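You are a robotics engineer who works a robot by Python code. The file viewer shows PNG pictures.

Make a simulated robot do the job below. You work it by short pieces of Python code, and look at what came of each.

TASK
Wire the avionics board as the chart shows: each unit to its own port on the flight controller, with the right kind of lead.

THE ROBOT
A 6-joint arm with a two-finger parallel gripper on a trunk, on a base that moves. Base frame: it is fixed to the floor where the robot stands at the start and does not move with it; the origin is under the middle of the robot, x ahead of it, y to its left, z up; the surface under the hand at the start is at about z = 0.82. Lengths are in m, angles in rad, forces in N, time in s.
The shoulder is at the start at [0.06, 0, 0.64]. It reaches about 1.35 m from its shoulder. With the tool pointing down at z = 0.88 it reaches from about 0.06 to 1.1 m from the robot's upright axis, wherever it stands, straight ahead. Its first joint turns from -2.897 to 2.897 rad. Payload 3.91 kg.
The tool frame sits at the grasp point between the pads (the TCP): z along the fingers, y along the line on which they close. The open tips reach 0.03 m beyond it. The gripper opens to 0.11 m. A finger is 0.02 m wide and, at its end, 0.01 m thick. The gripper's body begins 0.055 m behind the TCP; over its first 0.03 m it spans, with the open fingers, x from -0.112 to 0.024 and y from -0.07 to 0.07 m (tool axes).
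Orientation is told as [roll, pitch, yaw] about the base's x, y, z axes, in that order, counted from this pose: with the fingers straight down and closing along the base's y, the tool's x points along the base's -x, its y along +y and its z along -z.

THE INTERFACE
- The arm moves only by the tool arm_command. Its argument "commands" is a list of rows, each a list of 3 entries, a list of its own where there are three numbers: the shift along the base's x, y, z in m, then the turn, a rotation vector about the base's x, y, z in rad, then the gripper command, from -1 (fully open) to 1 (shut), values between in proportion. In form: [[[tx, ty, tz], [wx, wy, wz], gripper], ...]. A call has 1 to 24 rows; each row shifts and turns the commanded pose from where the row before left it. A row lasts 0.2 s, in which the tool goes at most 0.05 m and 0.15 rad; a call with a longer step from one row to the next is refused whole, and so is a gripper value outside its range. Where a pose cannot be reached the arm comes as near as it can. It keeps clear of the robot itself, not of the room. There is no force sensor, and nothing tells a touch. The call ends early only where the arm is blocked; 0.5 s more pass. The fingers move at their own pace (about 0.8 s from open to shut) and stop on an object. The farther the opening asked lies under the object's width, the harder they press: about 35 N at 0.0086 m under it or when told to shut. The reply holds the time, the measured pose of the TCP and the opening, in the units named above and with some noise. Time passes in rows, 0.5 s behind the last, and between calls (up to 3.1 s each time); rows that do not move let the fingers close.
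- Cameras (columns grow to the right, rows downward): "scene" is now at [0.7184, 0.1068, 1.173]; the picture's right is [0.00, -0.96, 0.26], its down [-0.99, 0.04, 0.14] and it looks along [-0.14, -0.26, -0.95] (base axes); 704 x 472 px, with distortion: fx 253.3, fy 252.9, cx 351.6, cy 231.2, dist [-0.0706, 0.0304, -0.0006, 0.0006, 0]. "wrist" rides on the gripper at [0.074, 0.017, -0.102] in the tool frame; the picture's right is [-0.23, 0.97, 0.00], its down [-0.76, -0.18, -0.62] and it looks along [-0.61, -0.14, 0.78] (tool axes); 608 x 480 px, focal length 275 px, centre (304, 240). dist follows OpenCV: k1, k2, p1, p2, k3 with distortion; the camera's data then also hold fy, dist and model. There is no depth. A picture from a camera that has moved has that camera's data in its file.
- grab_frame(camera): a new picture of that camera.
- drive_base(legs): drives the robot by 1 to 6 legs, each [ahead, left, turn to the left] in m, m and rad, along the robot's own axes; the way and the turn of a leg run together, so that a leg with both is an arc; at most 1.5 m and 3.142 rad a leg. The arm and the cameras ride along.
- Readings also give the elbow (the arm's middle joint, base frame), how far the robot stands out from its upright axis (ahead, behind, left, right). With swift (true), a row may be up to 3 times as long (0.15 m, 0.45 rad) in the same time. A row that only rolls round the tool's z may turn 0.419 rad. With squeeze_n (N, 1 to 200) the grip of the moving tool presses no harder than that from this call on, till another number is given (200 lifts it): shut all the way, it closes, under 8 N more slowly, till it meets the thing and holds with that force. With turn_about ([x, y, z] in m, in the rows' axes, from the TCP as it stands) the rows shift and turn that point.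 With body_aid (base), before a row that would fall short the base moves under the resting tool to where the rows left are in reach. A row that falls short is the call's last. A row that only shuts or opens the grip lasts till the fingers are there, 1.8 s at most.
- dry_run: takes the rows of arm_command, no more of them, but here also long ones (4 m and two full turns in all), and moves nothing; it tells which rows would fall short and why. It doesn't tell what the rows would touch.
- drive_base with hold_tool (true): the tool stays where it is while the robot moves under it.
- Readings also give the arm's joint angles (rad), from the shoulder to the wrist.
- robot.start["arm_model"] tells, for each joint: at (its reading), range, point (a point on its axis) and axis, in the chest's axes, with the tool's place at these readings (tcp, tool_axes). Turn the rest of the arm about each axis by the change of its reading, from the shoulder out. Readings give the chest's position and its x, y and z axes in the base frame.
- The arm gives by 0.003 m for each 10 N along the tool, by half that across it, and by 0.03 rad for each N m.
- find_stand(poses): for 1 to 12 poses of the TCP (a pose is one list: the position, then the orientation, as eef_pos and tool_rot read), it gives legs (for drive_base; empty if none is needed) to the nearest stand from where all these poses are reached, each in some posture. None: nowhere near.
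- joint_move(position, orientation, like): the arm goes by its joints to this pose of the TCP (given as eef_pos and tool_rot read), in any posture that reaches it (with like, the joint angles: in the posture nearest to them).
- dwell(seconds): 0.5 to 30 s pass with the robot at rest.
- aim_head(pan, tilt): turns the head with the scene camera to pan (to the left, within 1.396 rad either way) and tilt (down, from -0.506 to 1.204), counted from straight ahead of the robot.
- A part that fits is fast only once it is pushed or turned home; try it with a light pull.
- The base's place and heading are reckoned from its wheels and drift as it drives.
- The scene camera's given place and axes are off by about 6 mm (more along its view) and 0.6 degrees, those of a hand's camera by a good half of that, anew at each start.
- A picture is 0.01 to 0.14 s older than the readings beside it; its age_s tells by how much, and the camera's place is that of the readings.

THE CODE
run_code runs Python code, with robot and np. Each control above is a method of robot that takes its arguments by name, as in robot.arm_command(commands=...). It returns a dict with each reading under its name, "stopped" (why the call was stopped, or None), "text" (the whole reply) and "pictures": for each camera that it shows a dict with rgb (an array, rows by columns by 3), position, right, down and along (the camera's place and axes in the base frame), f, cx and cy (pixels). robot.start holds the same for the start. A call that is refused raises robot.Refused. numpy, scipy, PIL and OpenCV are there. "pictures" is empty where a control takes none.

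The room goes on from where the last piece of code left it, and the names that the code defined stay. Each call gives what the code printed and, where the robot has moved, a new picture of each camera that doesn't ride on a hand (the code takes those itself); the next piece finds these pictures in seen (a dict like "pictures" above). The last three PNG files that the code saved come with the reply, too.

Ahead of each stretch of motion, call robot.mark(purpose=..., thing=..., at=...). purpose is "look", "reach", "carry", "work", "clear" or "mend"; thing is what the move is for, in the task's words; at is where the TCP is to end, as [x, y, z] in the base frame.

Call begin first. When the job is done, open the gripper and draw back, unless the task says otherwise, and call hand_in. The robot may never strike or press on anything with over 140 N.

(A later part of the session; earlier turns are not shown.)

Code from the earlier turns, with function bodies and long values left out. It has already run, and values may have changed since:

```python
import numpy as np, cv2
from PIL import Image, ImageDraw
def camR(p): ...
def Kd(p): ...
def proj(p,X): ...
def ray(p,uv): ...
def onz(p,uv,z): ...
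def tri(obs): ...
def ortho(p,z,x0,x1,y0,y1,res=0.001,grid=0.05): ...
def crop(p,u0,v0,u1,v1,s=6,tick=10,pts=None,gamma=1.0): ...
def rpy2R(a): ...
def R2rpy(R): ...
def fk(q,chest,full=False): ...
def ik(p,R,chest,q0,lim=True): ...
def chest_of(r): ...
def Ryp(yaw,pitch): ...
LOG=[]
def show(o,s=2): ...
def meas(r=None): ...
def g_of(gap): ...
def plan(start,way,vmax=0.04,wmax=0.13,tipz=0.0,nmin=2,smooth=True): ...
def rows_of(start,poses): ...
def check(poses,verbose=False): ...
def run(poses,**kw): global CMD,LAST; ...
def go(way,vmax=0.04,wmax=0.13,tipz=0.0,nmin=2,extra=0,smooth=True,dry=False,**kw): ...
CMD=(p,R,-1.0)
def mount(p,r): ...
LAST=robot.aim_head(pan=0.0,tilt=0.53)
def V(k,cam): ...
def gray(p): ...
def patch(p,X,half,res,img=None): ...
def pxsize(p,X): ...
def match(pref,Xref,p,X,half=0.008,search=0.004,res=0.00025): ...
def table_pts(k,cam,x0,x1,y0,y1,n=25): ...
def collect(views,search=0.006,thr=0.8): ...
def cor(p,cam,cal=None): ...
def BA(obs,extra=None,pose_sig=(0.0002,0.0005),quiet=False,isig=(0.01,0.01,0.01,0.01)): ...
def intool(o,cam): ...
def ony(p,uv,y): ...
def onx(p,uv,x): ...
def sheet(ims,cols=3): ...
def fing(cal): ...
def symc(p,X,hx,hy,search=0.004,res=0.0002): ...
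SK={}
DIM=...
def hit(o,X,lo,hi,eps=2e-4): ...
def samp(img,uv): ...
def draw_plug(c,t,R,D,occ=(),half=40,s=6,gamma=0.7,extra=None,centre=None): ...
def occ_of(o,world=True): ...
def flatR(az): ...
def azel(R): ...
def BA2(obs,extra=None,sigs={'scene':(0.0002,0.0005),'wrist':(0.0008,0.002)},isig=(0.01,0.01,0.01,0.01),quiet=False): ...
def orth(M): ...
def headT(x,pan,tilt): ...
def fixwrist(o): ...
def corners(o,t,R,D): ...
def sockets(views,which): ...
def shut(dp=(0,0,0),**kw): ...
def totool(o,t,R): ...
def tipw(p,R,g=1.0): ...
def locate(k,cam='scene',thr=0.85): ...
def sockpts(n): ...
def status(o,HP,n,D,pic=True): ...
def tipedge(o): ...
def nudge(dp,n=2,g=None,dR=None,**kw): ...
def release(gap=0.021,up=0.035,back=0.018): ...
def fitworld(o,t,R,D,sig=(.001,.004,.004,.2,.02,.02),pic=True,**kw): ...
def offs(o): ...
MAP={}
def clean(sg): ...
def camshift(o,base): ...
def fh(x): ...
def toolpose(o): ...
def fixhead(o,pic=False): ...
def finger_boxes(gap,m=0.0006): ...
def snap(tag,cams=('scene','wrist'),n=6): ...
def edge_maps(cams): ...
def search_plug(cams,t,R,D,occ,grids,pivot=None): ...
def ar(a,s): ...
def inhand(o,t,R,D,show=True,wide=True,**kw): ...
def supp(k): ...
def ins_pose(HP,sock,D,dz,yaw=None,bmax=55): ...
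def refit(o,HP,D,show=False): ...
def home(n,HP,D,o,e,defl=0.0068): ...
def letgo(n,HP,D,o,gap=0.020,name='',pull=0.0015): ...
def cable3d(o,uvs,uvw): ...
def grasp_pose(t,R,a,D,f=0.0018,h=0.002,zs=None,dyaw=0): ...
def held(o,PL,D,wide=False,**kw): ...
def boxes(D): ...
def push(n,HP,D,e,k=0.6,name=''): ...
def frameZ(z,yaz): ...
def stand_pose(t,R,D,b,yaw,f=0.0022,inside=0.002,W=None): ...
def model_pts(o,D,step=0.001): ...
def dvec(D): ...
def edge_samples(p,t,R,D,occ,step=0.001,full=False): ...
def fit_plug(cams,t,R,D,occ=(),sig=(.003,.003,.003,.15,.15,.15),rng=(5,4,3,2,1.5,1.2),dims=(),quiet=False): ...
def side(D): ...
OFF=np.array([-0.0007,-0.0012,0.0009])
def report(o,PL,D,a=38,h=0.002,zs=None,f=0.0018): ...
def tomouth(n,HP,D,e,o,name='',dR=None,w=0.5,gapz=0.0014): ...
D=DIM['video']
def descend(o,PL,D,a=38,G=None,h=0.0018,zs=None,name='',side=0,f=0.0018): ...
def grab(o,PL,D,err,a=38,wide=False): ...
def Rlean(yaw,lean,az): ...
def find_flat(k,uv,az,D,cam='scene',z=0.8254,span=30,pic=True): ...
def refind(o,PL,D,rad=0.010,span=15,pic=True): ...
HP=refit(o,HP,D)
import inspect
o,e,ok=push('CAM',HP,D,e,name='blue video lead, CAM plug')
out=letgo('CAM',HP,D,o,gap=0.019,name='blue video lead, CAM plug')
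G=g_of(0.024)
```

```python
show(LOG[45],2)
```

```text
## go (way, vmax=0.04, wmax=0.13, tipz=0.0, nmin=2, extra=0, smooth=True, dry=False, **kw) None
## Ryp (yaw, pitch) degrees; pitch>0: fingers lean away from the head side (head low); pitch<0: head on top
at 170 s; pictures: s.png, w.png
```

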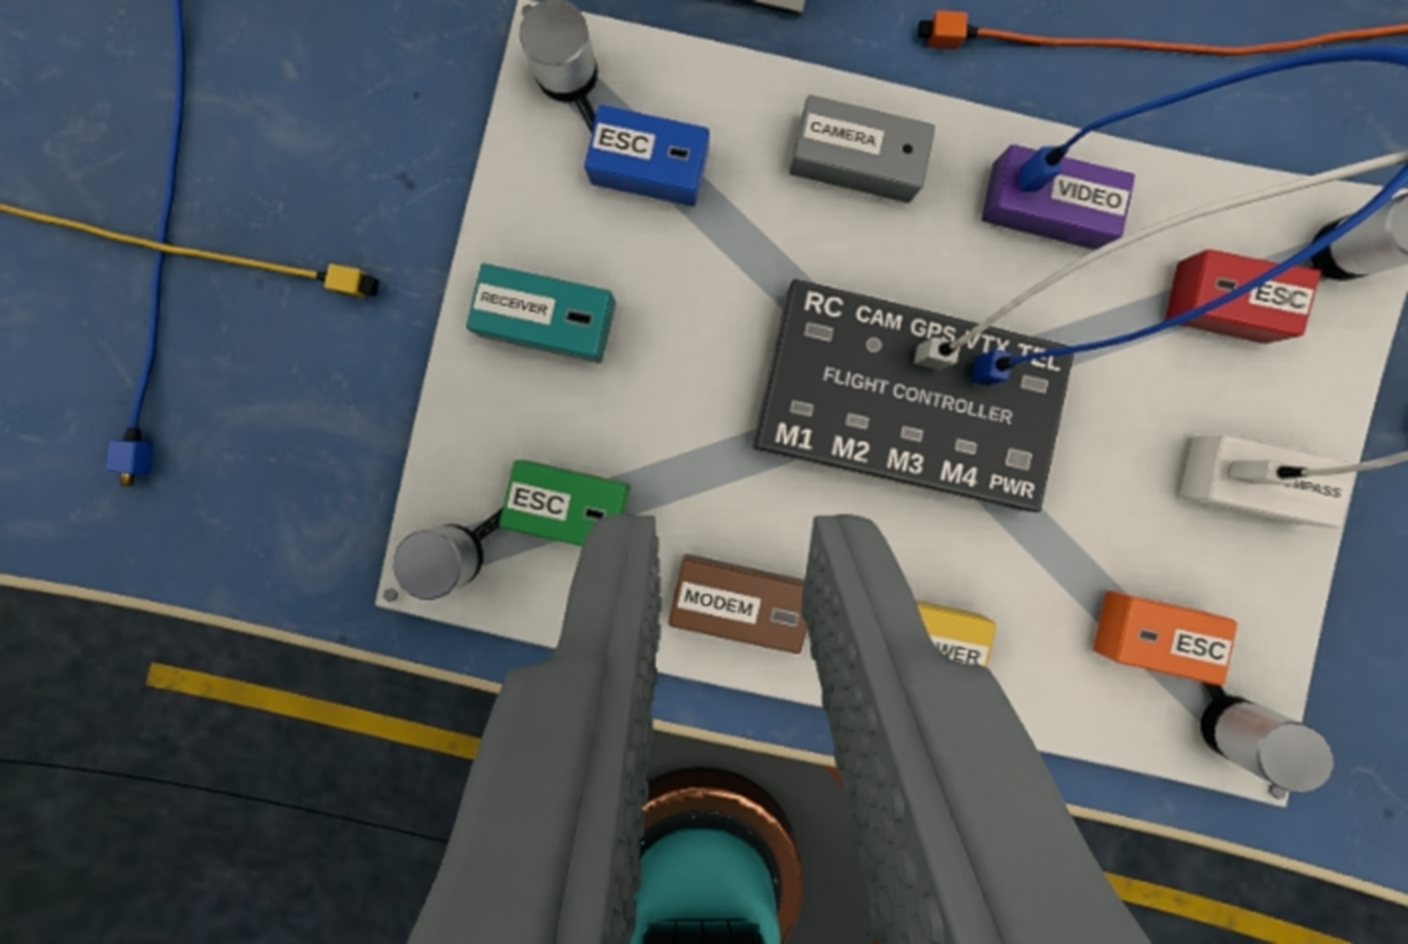

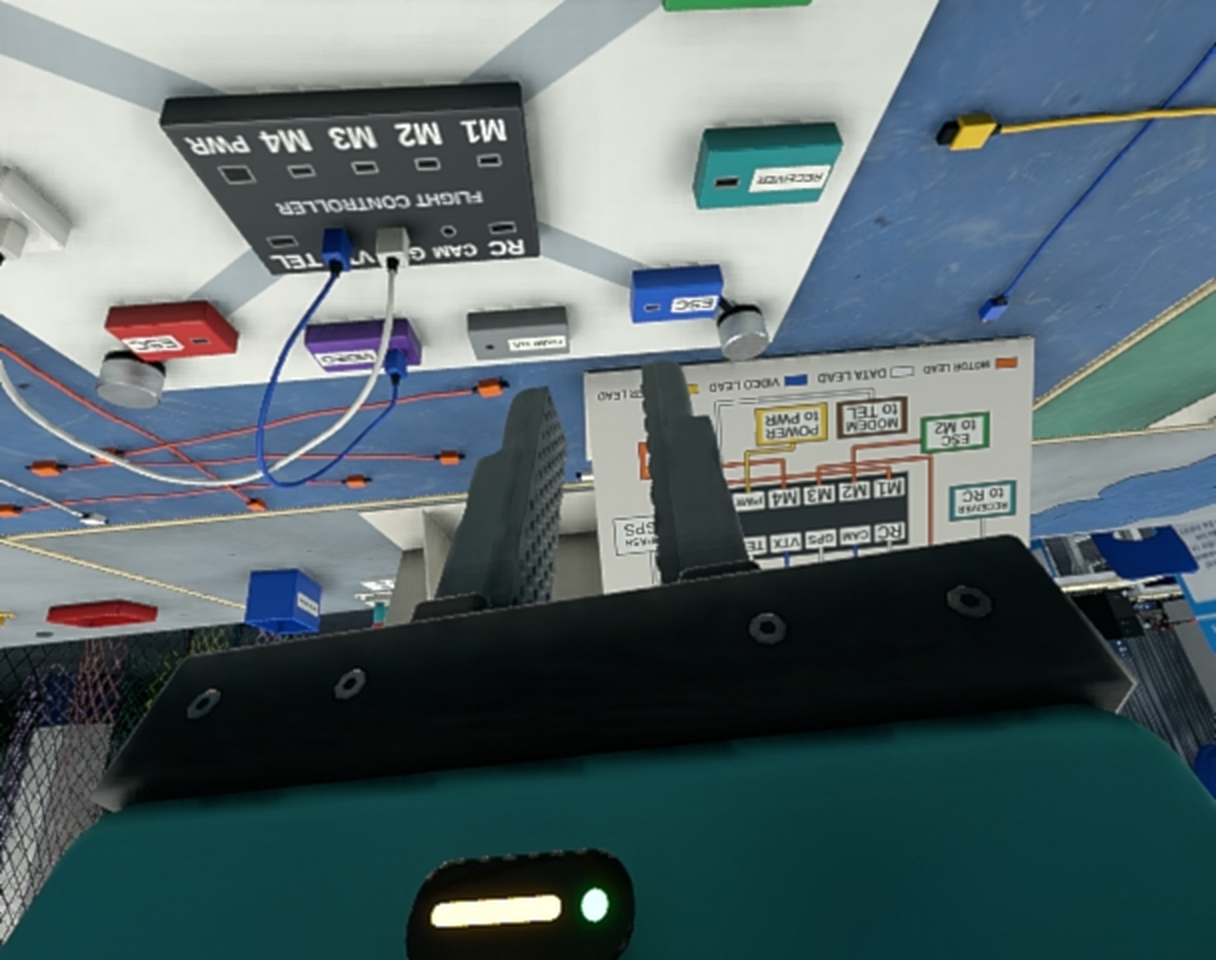

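```python
def ypr(R):
    z=R[:,2]; y=R[:,1]; yaw=np.degrees(np.arctan2(-y[0],y[1])); f=np.array([np.cos(np.radians(yaw)),np.sin(np.radians(yaw)),0]); return round(yaw,1),round(np.degrees(np.arctan2(-z@f,-z[2])),1)
for k in (5,9,15,19,25,28,29,34,37,40,46,49,50,51,56,59,62):
    l=LOG[k]; t,R=toolpose(l); print(k,l['tag'],(t+R[:,2]*.03).round(3),ypr(R),'wcam',np.round(cor(l['wrist'],'wrist')['position'],4),np.round(l['r'].get('joints',[0]),2) if 'joints' in l['r'] else '')
print(LOG[62]['r'].keys())
ims=[Image.fromarray(LOG[k][c]['rgb']) for k in (49,50,51,56) for c in ('scene','wrist')]
sheet(ims,2).save('a.png')
S=[]
for k in range(len(LOG)):
    for s in supp(k): S.append((k,)+s)
for s in S:
    if s[1][0]>0.3: print(s)
```

```text
5 hoverW1 [ 0.346 -0.519  0.872] (np.float64(-0.3), np.float64(44.9)) wcam [ 0.3851 -0.4995  1.0194] 
9 hoverCOMPASS [ 0.485 -0.375  0.877] (np.float64(-0.9), np.float64(-53.3)) wcam [ 0.3335 -0.353   0.894 ] 
15 hoverW1b [ 0.684 -0.526  0.875] (np.float64(178.6), np.float64(38.0)) wcam [ 0.6626 -0.5453  1.0258] 
19 hoverGPS [ 0.513 -0.195  0.874] (np.float64(-0.9), np.float64(-55.2)) wcam [ 0.361  -0.1728  0.8863] 
25 hoverB1 [ 0.447 -0.625  0.869] (np.float64(-1.8), np.float64(38.2)) wcam [ 0.4686 -0.6058  1.0199] 
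28 hangB1 [ 0.735 -0.336  1.1  ] (np.float64(-40.1), np.float64(-0.1)) wcam [ 0.689  -0.2718  1.2321] 
29 hoverVIDEO [ 0.615 -0.229  0.873] (np.float64(-75.0), np.float64(-54.2)) wcam [ 0.5951 -0.0773  0.888 ] 
34 hoverB1b [ 0.782 -0.38   0.877] (np.float64(-48.1), np.float64(-34.9)) wcam [ 0.7041 -0.2638  0.9418] 
37 hoverB1c [ 0.788 -0.389  0.87 ] (np.float64(130.7), np.float64(-28.1)) wcam [ 0.8582 -0.4997  0.95  ] 
40 hoverVTX [ 0.51  -0.227  0.881] (np.float64(-1.1), np.float64(-52.5)) wcam [ 0.3587 -0.2044  0.9008] 
46 hoverB2 [0.655 0.249 0.863] (np.float64(-177.3), np.float64(37.7)) wcam [0.6365 0.2282 1.0139] 
49 hangB2 [0.571 0.21  1.172] (np.float64(126.4), np.float64(8.9)) wcam [0.5468 0.1214 1.2956] 
50 hangB2b [ 0.716 -0.292  1.116] (np.float64(-50.2), np.float64(-0.0)) wcam [ 0.6821 -0.2203  1.2473] 
51 hoverCAMERA [ 0.617 -0.165  0.873] (np.float64(-55.4), np.float64(-51.2)) wcam [ 0.5473 -0.0298  0.8963] 
56 hoverB2b [ 0.765 -0.345  0.867] (np.float64(135.3), np.float64(37.6)) wcam [ 0.7369 -0.3454  1.0183] 
59 hoverCAM [ 0.512 -0.168  0.879] (np.float64(-1.2), np.float64(-50.8)) wcam [ 0.3617 -0.1452  0.9026] 
62 homeCAM [ 0.511 -0.168  0.86 ] (np.float64(-1.0), np.float64(-51.8)) wcam [ 0.3603 -0.1457  0.8816] 
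dict_keys(['stopped', 'text', 'clock', 'eef_pos', 'tool_rot', 'finger_gap', 'joint angles', 'elbow', "joints allow a turn about the tool's z of", 'robot x, y, heading', 'stands out', 'chest position', 'chest axes', 'head pan, tilt'])
(15, [0.788, -0.033, 0.615], 0.027, 'tip 0.0263 cam -0.0027')
(16, [0.787, 0.062, 0.613], 0.0273, 'tip 0.0263 cam -0.0008')
(17, [0.785, 0.063, 0.616], 0.0274, 'tip 0.0263 cam -0.0011')
(18, [0.901, 0.02, 0.434], 0.0411, 'tip 0.0220 cam 0.0254')
(37, [0.569, -0.763, -0.306], 0.1206, 'tip -0.0035 cam 0.0597')
(37, [0.675, 0.646, -0.357], 0.1374, 'tip -0.0040 cam 0.1009')
(38, [0.555, 0.713, 0.428], 0.0339, 'tip 0.0184 cam 0.0131')
(39, [0.556, 0.713, 0.427], 0.0299, 'tip 0.0184 cam 0.0133')
(46, [0.791, 0.039, 0.61], 0.0261, 'tip 0.0262 cam -0.0006')
(47, [0.787, 0.09, 0.611], 0.027, 'tip 0.0262 cam 0.0000')
(48, [0.788, 0.09, 0.61], 0.0272, 'tip 0.0262 cam 0.0002')
(49, [0.537, -0.749, 0.389], 0.032, 'tip 0.0170 cam -0.0132')
(56, [0.557, -0.709, 0.433], 0.0346, 'tip 0.0186 cam -0.0154')
(57, [0.495, -0.777, 0.389], 0.034, 'tip 0.0166 cam -0.0169')
(58, [0.496, -0.777, 0.388], 0.0334, 'tip 0.0166 cam -0.0168')
at 170 s; pictures: a.png
```

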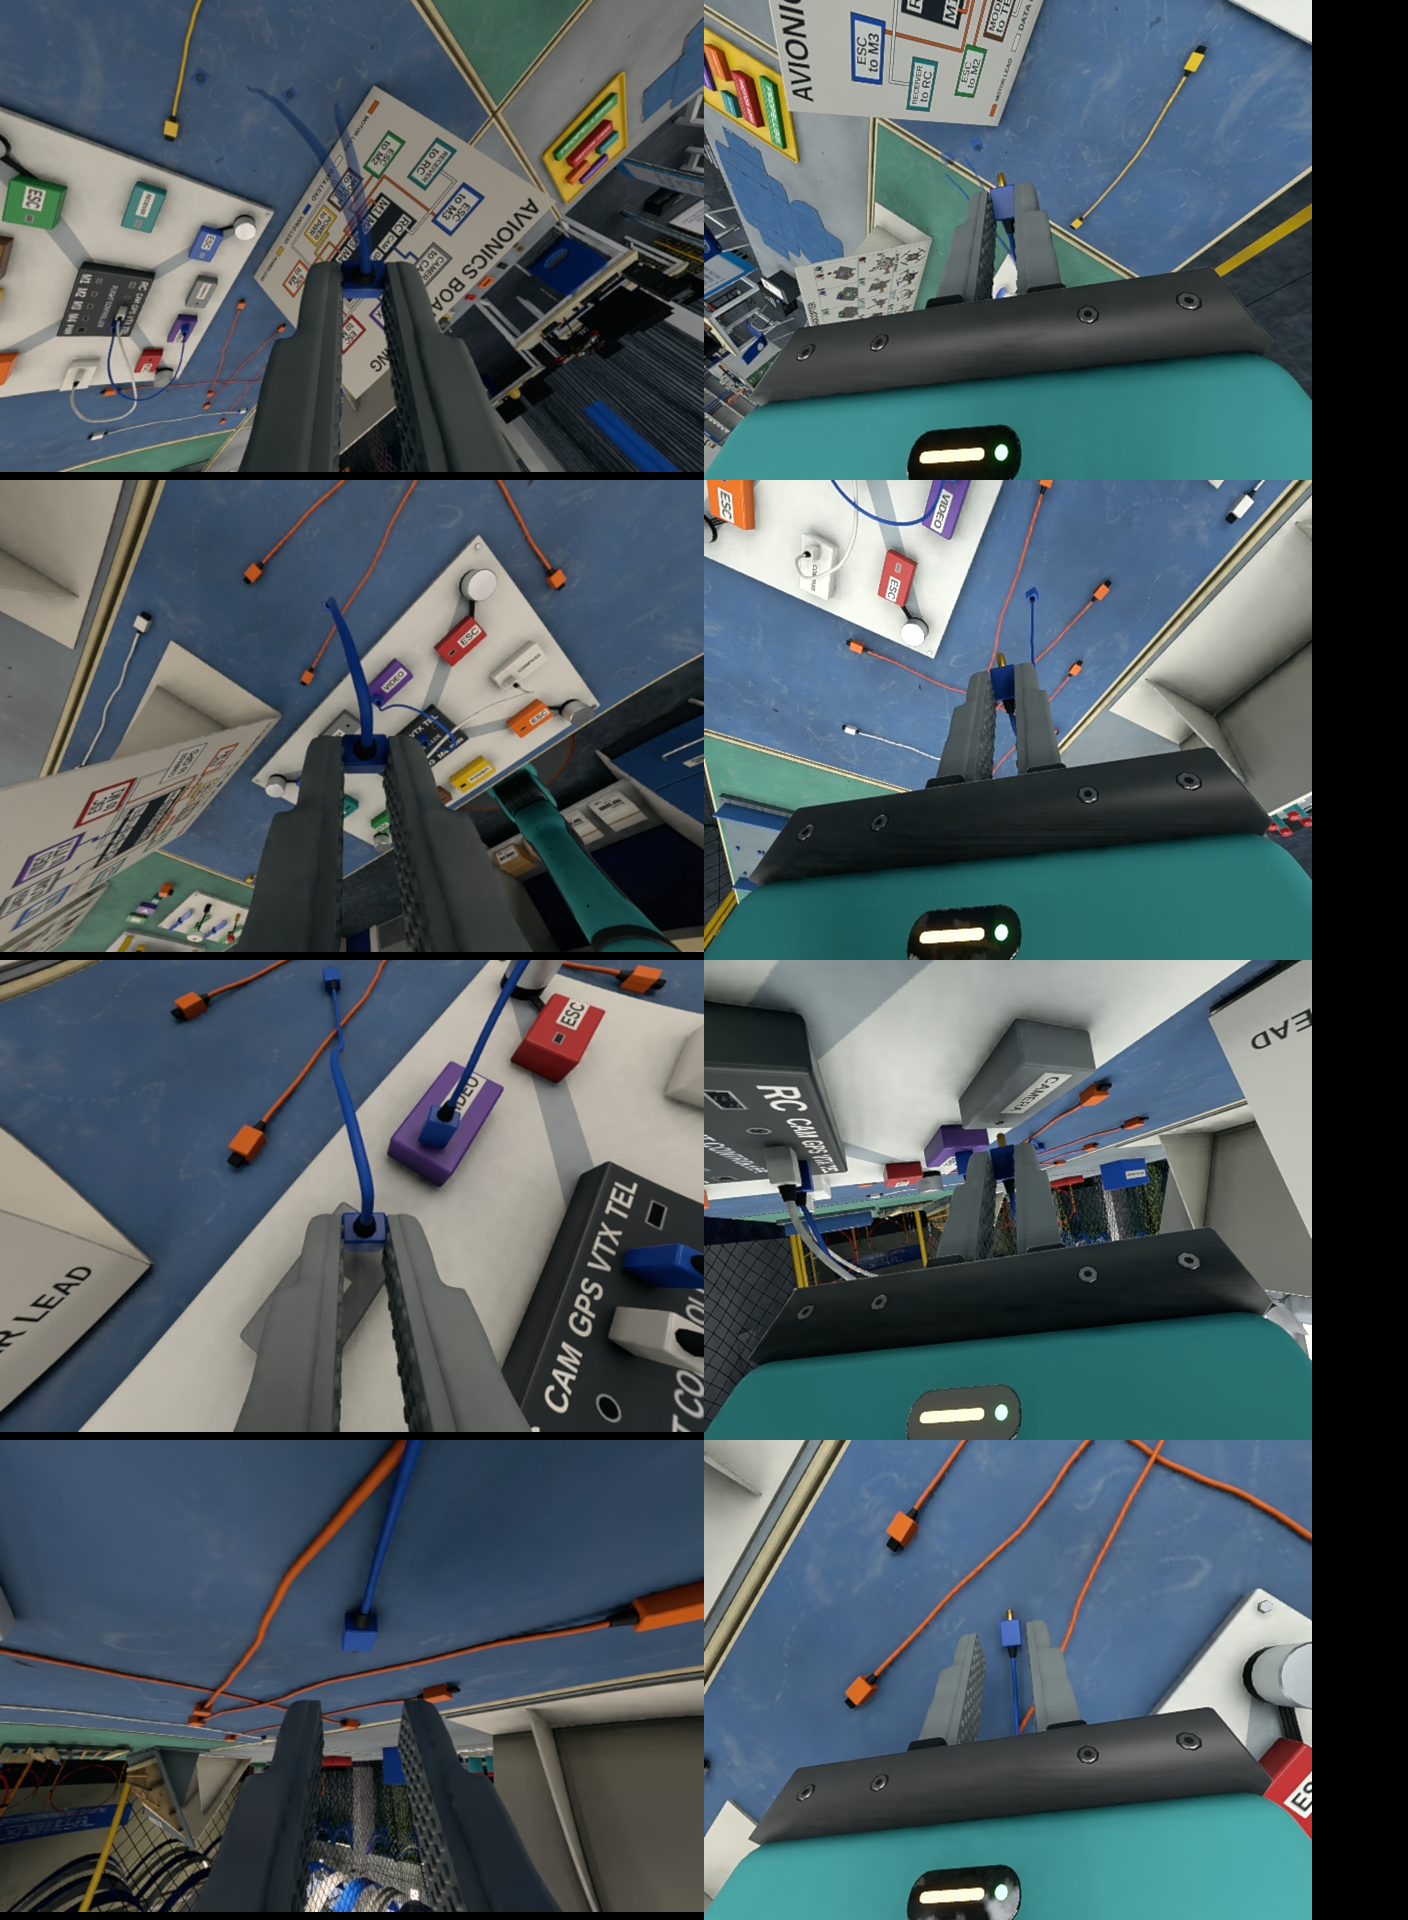

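```python
def over(p,X,u0,v0,u1,v1,s=5):
    return crop(p,u0,v0,u1,v1,s=s,pts=proj(p,X))
M={'NL':(0.345,0.02),'FL':(0.635,0.012),'FR':(0.63,-0.415),'NR':(0.345,-0.41)}
# triangulate top centres
obs={'NL':[(45,'scene',(216,281))],'FL':[(45,'scene',(276,16)),(64,'scene',(124,76))]}
print(tri([(V(45,'scene'),(276,16)),(V(64,'scene'),(124,76))]))
ims=[]
for k,c in ((45,'scene'),(49,'scene'),(50,'scene'),(64,'scene'),(0,'scene'),(1,'scene'),(24,'scene'),(64,'wrist'),(62,'wrist')):
    p=V(k,c)
    for m in ('NL','FL'):
        uv=proj(p,np.array([[*M[m],0.855]]))[0]
        if np.isfinite(uv).all() and 25<uv[0]<680 and 25<uv[1]<450:
            u,v=int(uv[0]),int(uv[1]); im=crop(p,max(0,u-35),max(0,v-35),u+35,v+35,s=5); ims.append(im); print(len(ims),k,c,m)
sheet(ims,4).save('a.png')
```

```text
(array([0.63511623, 0.0248433 , 0.85697725]), [array([ 0.04, -0.11]), array([-0.02,  0.11])])
1 45 scene NL
2 49 scene FL
3 50 scene NL
4 50 scene FL
5 64 scene FL
6 0 scene NL
7 0 scene FL
8 24 scene FL
9 64 wrist FL
10 62 wrist FL
at 170 s; pictures: a.png
```

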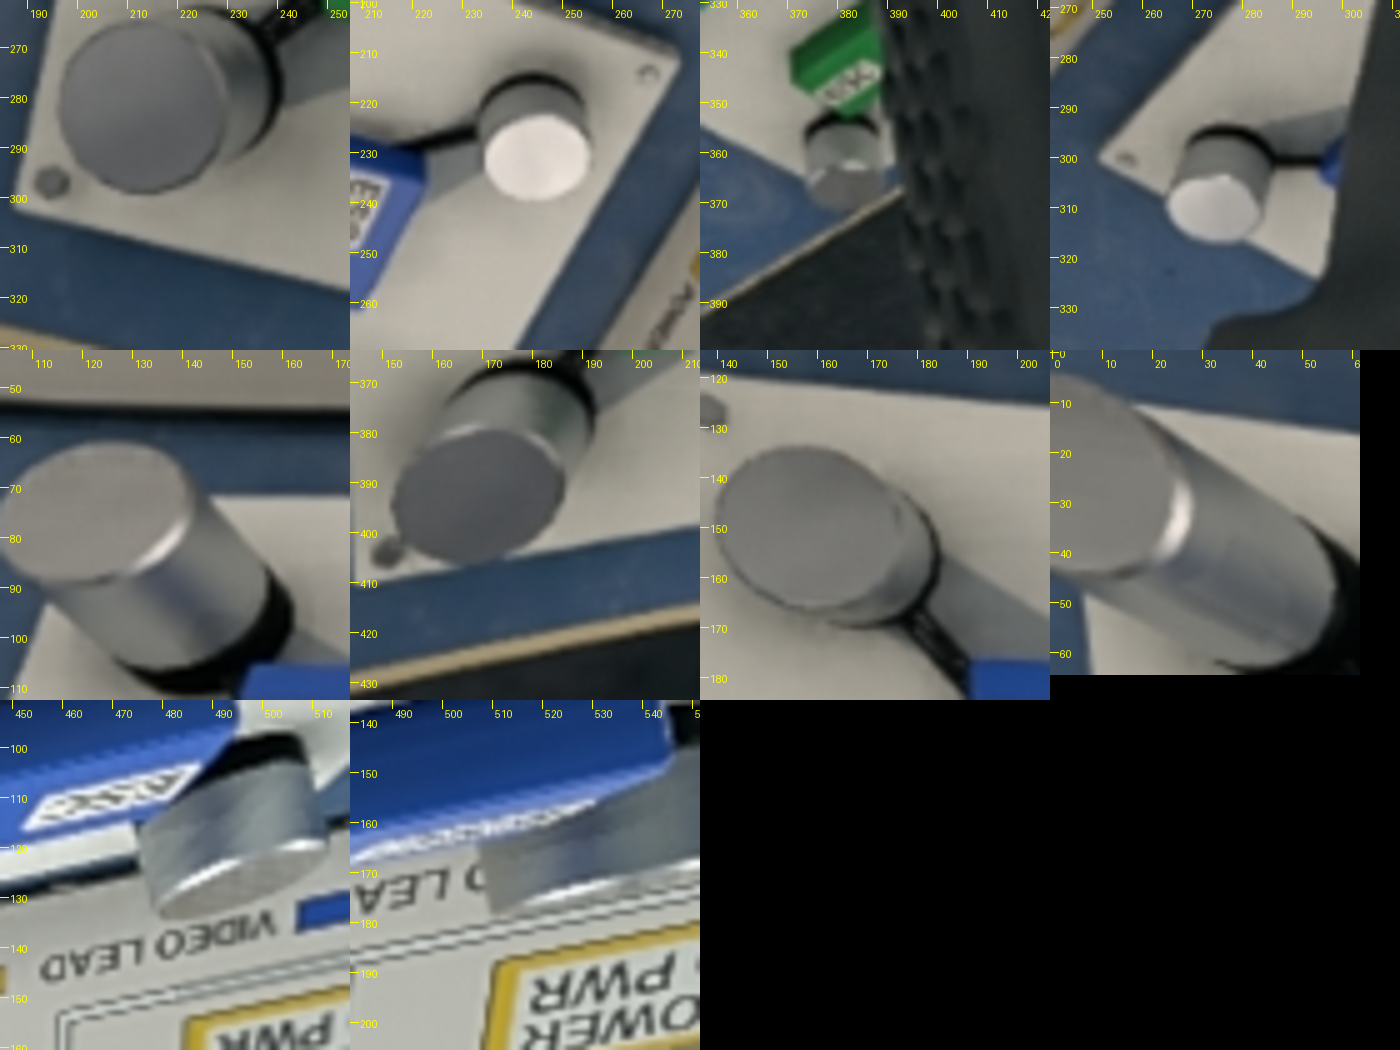

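```python
print(tri([(V(49,'scene'),(245,231)),(V(64,'scene'),(123,75)),(V(0,'scene'),(156.5,149.5)),(V(50,'scene'),(273.3,310)),(V(64,'wrist'),(496,126.5))]))
print(tri([(V(45,'scene'),(212.6,281.5)),(V(0,'scene'),(169.3,392.7)),(V(50,'scene'),(380.7,366))]))
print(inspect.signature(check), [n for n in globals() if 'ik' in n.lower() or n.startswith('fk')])
print(LAST['joint angles'], LAST['elbow'], LAST['chest position'])
print(robot.start['arm_model'])
```

```text
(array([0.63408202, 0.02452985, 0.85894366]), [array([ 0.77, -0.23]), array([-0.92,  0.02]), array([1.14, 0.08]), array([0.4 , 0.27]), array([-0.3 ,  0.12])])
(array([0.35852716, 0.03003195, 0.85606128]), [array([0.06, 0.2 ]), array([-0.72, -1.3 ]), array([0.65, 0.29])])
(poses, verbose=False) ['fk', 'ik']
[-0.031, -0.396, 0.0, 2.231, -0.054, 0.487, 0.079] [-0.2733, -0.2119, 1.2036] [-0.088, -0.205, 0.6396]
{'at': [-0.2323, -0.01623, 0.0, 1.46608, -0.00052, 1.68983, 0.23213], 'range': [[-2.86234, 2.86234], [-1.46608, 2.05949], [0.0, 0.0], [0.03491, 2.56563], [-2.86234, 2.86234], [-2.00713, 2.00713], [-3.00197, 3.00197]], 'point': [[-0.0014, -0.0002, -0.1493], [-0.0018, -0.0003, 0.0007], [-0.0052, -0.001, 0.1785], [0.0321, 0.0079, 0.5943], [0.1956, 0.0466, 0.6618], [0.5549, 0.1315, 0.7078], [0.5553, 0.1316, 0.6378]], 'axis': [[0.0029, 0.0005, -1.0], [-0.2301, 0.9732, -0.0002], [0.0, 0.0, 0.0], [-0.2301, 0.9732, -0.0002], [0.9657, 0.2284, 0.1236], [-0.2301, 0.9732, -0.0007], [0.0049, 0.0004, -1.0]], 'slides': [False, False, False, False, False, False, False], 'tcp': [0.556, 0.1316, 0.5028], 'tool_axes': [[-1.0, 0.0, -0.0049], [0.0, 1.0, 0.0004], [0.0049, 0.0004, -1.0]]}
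at 170 s; pictures: none, as the robot has not moved
```

```python
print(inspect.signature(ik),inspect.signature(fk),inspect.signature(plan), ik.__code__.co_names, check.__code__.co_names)
def path_q(way,start=None,**kw):
    ps=plan(CMD if start is None else start,way,**kw); return ps
q0=np.array(LAST['joint angles'])
print(ik(CMD[0],CMD[1],q0))
```

```text
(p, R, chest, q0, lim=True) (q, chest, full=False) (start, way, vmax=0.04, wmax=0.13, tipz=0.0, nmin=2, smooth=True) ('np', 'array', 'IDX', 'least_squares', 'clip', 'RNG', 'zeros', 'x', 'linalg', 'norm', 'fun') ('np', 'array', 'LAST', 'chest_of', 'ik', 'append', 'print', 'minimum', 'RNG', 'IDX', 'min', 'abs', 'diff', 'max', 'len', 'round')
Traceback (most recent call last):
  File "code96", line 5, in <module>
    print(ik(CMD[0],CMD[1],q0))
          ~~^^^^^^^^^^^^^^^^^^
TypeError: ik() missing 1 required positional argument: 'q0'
at 170 s; pictures: none, as the robot has not moved
```

```python
CH=chest_of(LAST); q0=np.array(LAST['joint angles'])
print(ik(CMD[0],CMD[1],CH,q0))
def sols(p,R):
    out=[]
    for j5 in (-2,-1,0,1,2):
        for j6 in (-1.2,1.2):
            for j7 in (-2.5,0,2.5):
                qi=q0.copy(); qi[4:]=[j5,j6,j7]; r=ik(p,R,CH,qi)
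                if r[1]<1e-4 and not any(np.abs(r[0]-s).max()<0.02 for s in out): out.append(r[0])
    return [np.round(s,2).tolist() for s in out]
for n,yaw,pit in (('uRED',180,-52),('uRED',180,-45),('uRED',0,38),('uBLUE',0,-52),('uRX',0,-50),('uGREEN',0,-52),('uORANGE',0,-52),('uMODEM',0,-52),('uMODEM',0,-70),('uMODEM',0,-85),('uPOWER',0,-52),('uPOWER',0,-70),('M3',0,-52)):
    p,R,_=tipw(SK[n]+[0,0,0.01],Ryp(yaw,pit)); print(n,yaw,pit,sols(p,R))
```

```text
(array([-0.03623912, -0.38605001,  0.        ,  2.22878352, -0.06888905,  0.48191437,  0.09020309]), np.float64(7.42714154246942e-15))
uRED 180 -52 []
uRED 180 -45 []
uRED 0 38 [[0.18, 0.44, 0.0, 1.42, -0.11, 1.94, -0.17]]
uBLUE 0 -52 [[-0.3, -0.04, 0.0, 2.13, -0.96, 0.29, 1.13], [-0.3, -0.04, 0.0, 2.13, 2.18, -0.29, -2.01]]
uRX 0 -50 [[-0.42, -0.17, 0.0, 2.24, -0.94, 0.41, 1.19], [-0.42, -0.17, 0.0, 2.24, 2.2, -0.41, -1.95]]
uGREEN 0 -52 [[-0.47, -0.36, 0.0, 2.4, -1.0, 0.45, 1.26], [-0.47, -0.36, 0.0, 2.4, 2.14, -0.45, -1.88]]
uORANGE 0 -52 [[0.44, -0.39, 0.0, 2.42, -2.19, -0.41, 1.96], [0.44, -0.39, 0.0, 2.42, 0.95, 0.41, -1.18]]
uMODEM 0 -52 [[-0.19, -0.49, 0.0, 2.48, -0.55, 0.3, 0.65], [-0.19, -0.49, 0.0, 2.48, 2.59, -0.3, -2.49]]
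uMODEM 0 -70 []
uMODEM 0 -85 []
uPOWER 0 -52 [[-0.01, -0.51, 0.0, 2.49, -0.07, 0.25, 0.08]]
uPOWER 0 -70 []
M3 0 -52 [[-0.02, -0.29, 0.0, 2.35, -0.11, 0.18, 0.13]]
at 170 s; pictures: none, as the robot has not moved
```

```python
D=DIM['motor']; PL=(MAP['Aright'][0].copy(),MAP['Aright'][1]); PL[0][2]=0.8254
pg,Rg=grasp_pose(*PL,38,D); G=g_of(0.024)
way=[tipw([0.46,-0.28,1.04],Ryp(15,-30),G),tipw([0.64,-0.49,1.02],Ryp(60,5),G),(pg+[-0.01,0,0.09]-OFF,Ryp(ypr(Rg)[0],33),G),(pg+[0,0,0.04]-OFF,Rg,G)]
robot.mark(purpose='reach',thing='orange motor lead for the blue ESC',at=[float(v) for v in pg])
go(way,tipz=0.03,extra=1)
o=snap('hoverA'); PL=refind(o,PL,D); show(o,1)
```

```text
rows 22 margin [2.5  1.07 0.33 2.18 0.38 1.19] maxstep [0.07 0.08 0.1  0.11 0.16 0.18] end [ 0.25  0.5   0.    1.31 -0.68  1.16 -1.7 ]
t 175.2 err mm [ 0.1 -2.6  0. ] deg [ 0.13 -0.03 -0.49] gap 0.0247 q [0.25, 0.485, 0.0, 1.325, -0.679, 1.161, -1.696]
#65 hoverA tool-cmd [ 0.72 -2.28 -0.05] [ 0.12 -0.1  -0.45]
fit n [103, 109] rms 0.32 move [-0.3 -0.1 -0.3] [-0.1 -1.5  0.1] sd [0.07 0.06 0.07] [0.2 0.3 0.5] 
plug [ 769.3 -564.3  825.1] [-83.3  -1.5  -0.1]
at 175 s; pictures: scene, a.png, s.png, w.png
```

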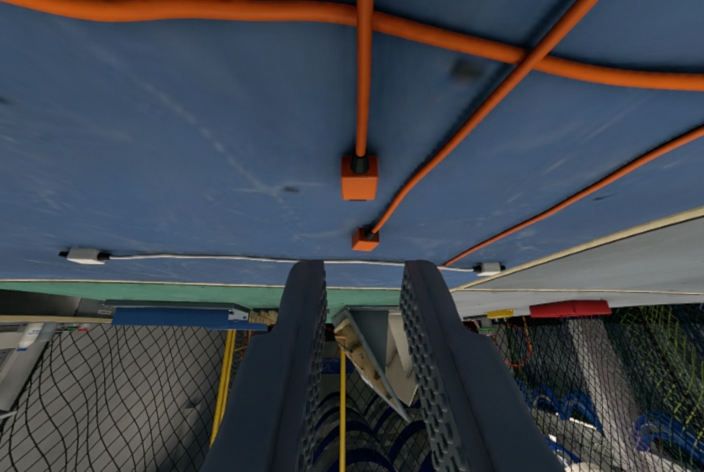

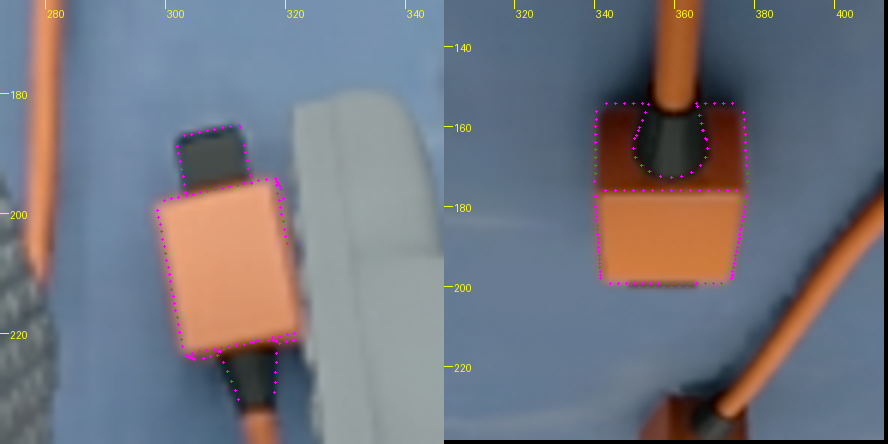

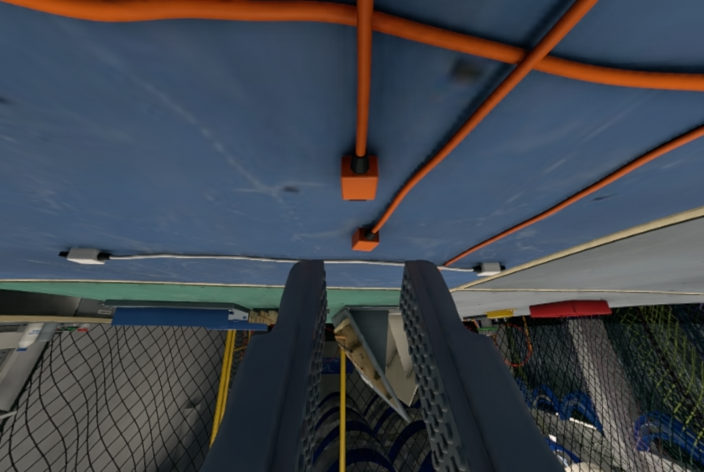

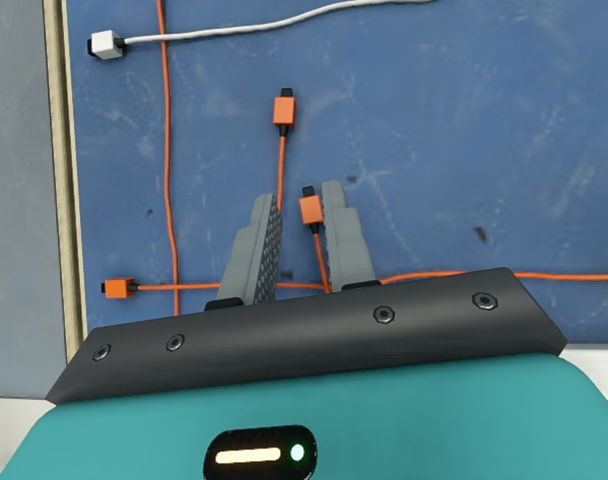

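```python
PL=(PL[0],flatR(azel(PL[1])[0]))
o,PL,err=descend(o,PL,D,G=g_of(0.020),name='orange motor lead for the blue ESC',side=0.0003)
```

```text
rows 4 margin [2.61 1.56 1.19 2.16 0.85 1.31] maxstep [0.   0.01 0.02 0.01 0.02 0.02] end [ 0.25  0.5   0.    1.38 -0.7   1.11 -1.65]
t 176.4 err mm [-1.5  0.4  0.8] deg [ 0.13  0.01 -0.44] gap 0.021 q [0.248, 0.497, 0.0, 1.379, -0.698, 1.112, -1.649]
#66 down tool-cmd [ 0.88 -0.73  0.82] [ 0.13 -0.02 -0.38]
fit n [124, 90] rms 0.33 move [ 0.2 -0.2  0.1] [ 0.1 -0.9  0.3] sd [0.06 0.06 0.06] [0.2 0.3 0.4] 
plug [ 769.5 -564.4  825.4] [-83.2  -0.9  -0.3]
c1: s -0.1 depth 8.5 side -0.3 | c2 behind front 2.8 | z of c1 822.0
off [ 0.6  0.9 -0.2] yaw off -0.5
at 176 s; pictures: scene, a.png
```

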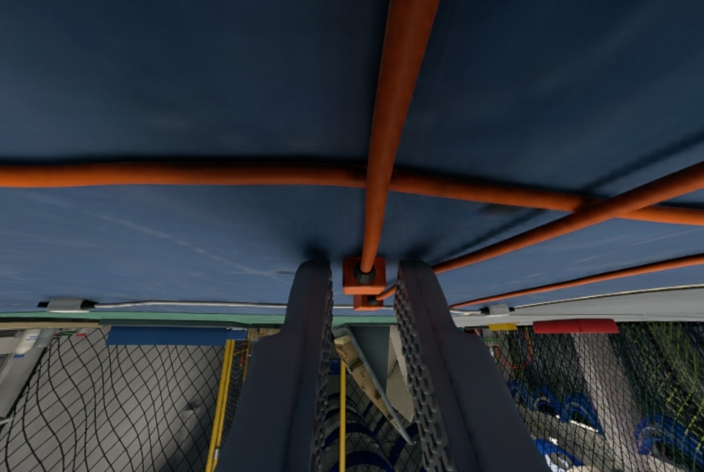

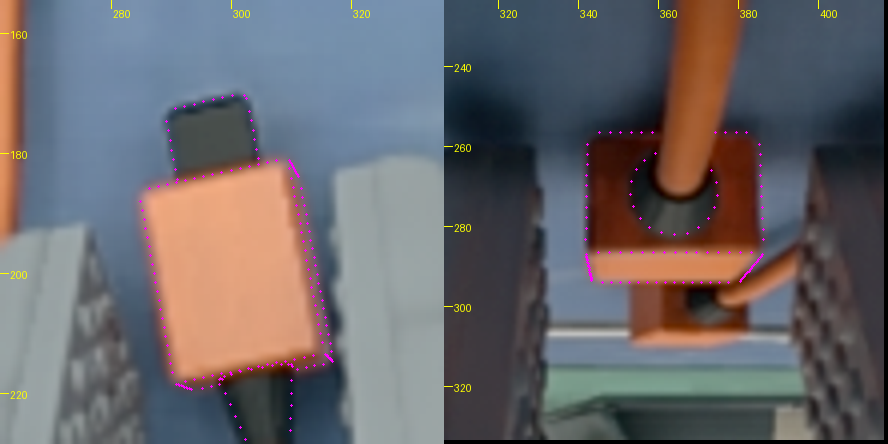

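```python
o,HP=grab(o,PL,D,err)
```

```text
t 177.2 err mm [-0.3 -0.4 -0.6] deg [ 0.3  -0.47 -0.29] gap 0.0128 q [0.25, 0.496, 0.0, 1.382, -0.696, 1.103, -1.646]
#67 shut tool-cmd [ 1.1  -1.5   0.83] [ 0.27 -0.48 -0.36]
expected angle 51.3 [ 5.6  0.  36.8]
fit n [55, 41] rms 0.28 move [ 0.1  0.5 -0.2] [0.  0.2 0.3] sd [0.06 0.08 0.06] [0.3 0.3 0.5] 
in hand [ 6.92  0.46 36.77] angle 52.5 side tilt -0.0 twist 0.3 tip [12.87  0.46 41.34]
c1: s 0.3 depth 9.0 side -0.1 | c2 behind front 2.2 | z of c1 822.0
at 177 s; pictures: scene, a.png
```

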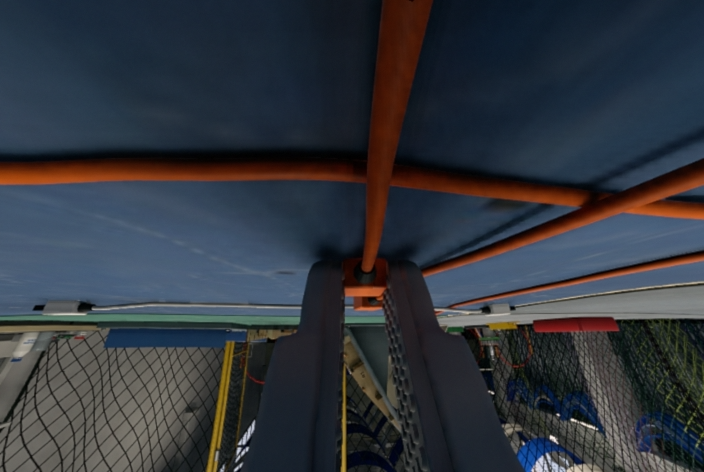

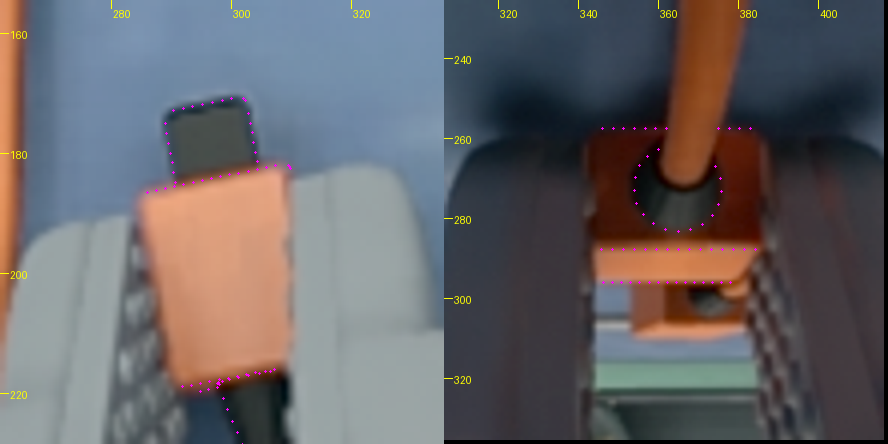

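```python
p0=CMD[0]
way=[(p0+[0,0.003,0.03],CMD[1],1.0),tipw([0.755,-0.505,0.98],Ryp(97,25)),tipw([0.715,-0.385,1.12],Ryp(97,8)),tipw([0.678,-0.24,1.185],Ryp(95,0)),tipw([0.655,-0.04,1.185],Ryp(92,0)),tipw([0.605,0.17,1.13],Ryp(90,0))]
robot.mark(purpose='carry',thing='orange motor lead to the blue ESC',at=[float(v) for v in ins_pose(HP,SK['uBLUE'],D,0)[0]])
go(way,tipz=0.03,vmax=0.035,extra=1)
o=snap('hangA',n=1); show(o,1)
```

```text
rows 30 margin [2.37 1.56 0.72 2.17 0.04 1.06] maxstep [0.05 0.01 0.06 0.08 0.08 0.07] end [-0.49  0.4   0.    0.88 -0.    1.85 -1.07]
t 185.3 err mm [-0.8  0.2 -1. ] deg [-0.   -0.11 -0.27] gap 0.0128 q [-0.489, 0.389, 0.0, 0.897, 0.0, 1.848, -1.07]
#68 hangA tool-cmd [ 0.98 -1.55 -0.82] [ 0.09 -0.1  -0.35]
at 185 s; pictures: scene, s.png, w.png
```

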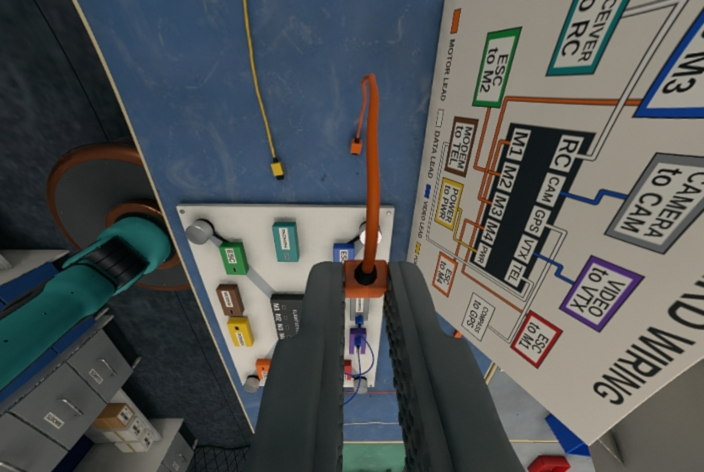

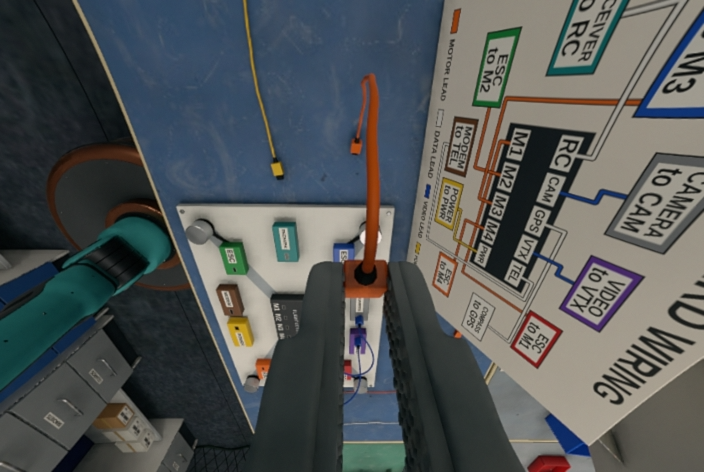

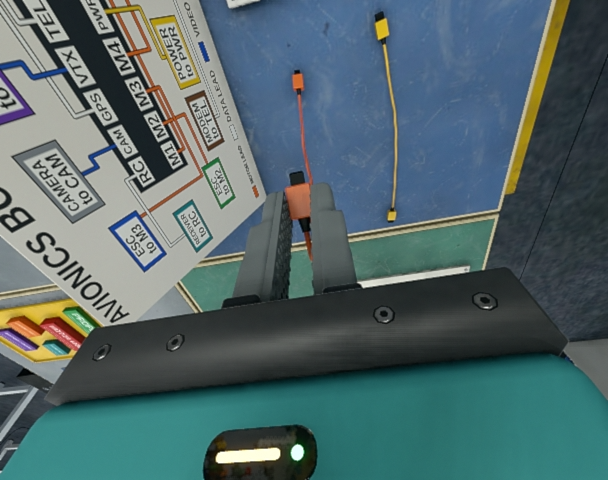

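```python
o2=snap('hangA2',n=2)
for k in (68,69):
    print(k,LOG[k]['scene'].get('age_s'),LOG[k]['wrist'].get('age_s'))
sheet([crop(V(68,'scene'),320,60,410,170,s=5),crop(V(68,'wrist'),260,55,350,165,s=5),crop(V(69,'scene'),320,30,410,170,s=5),crop(V(69,'wrist'),260,55,350,195,s=5)],2).save('a.png')
show(o2,2)
```

```text
#69 hangA2 tool-cmd [ 0.98 -1.55 -0.82] [ 0.09 -0.1  -0.35]
68 0.039 0.024
69 0.039 0.024
at 185 s; pictures: a.png, s.png, w.png
```

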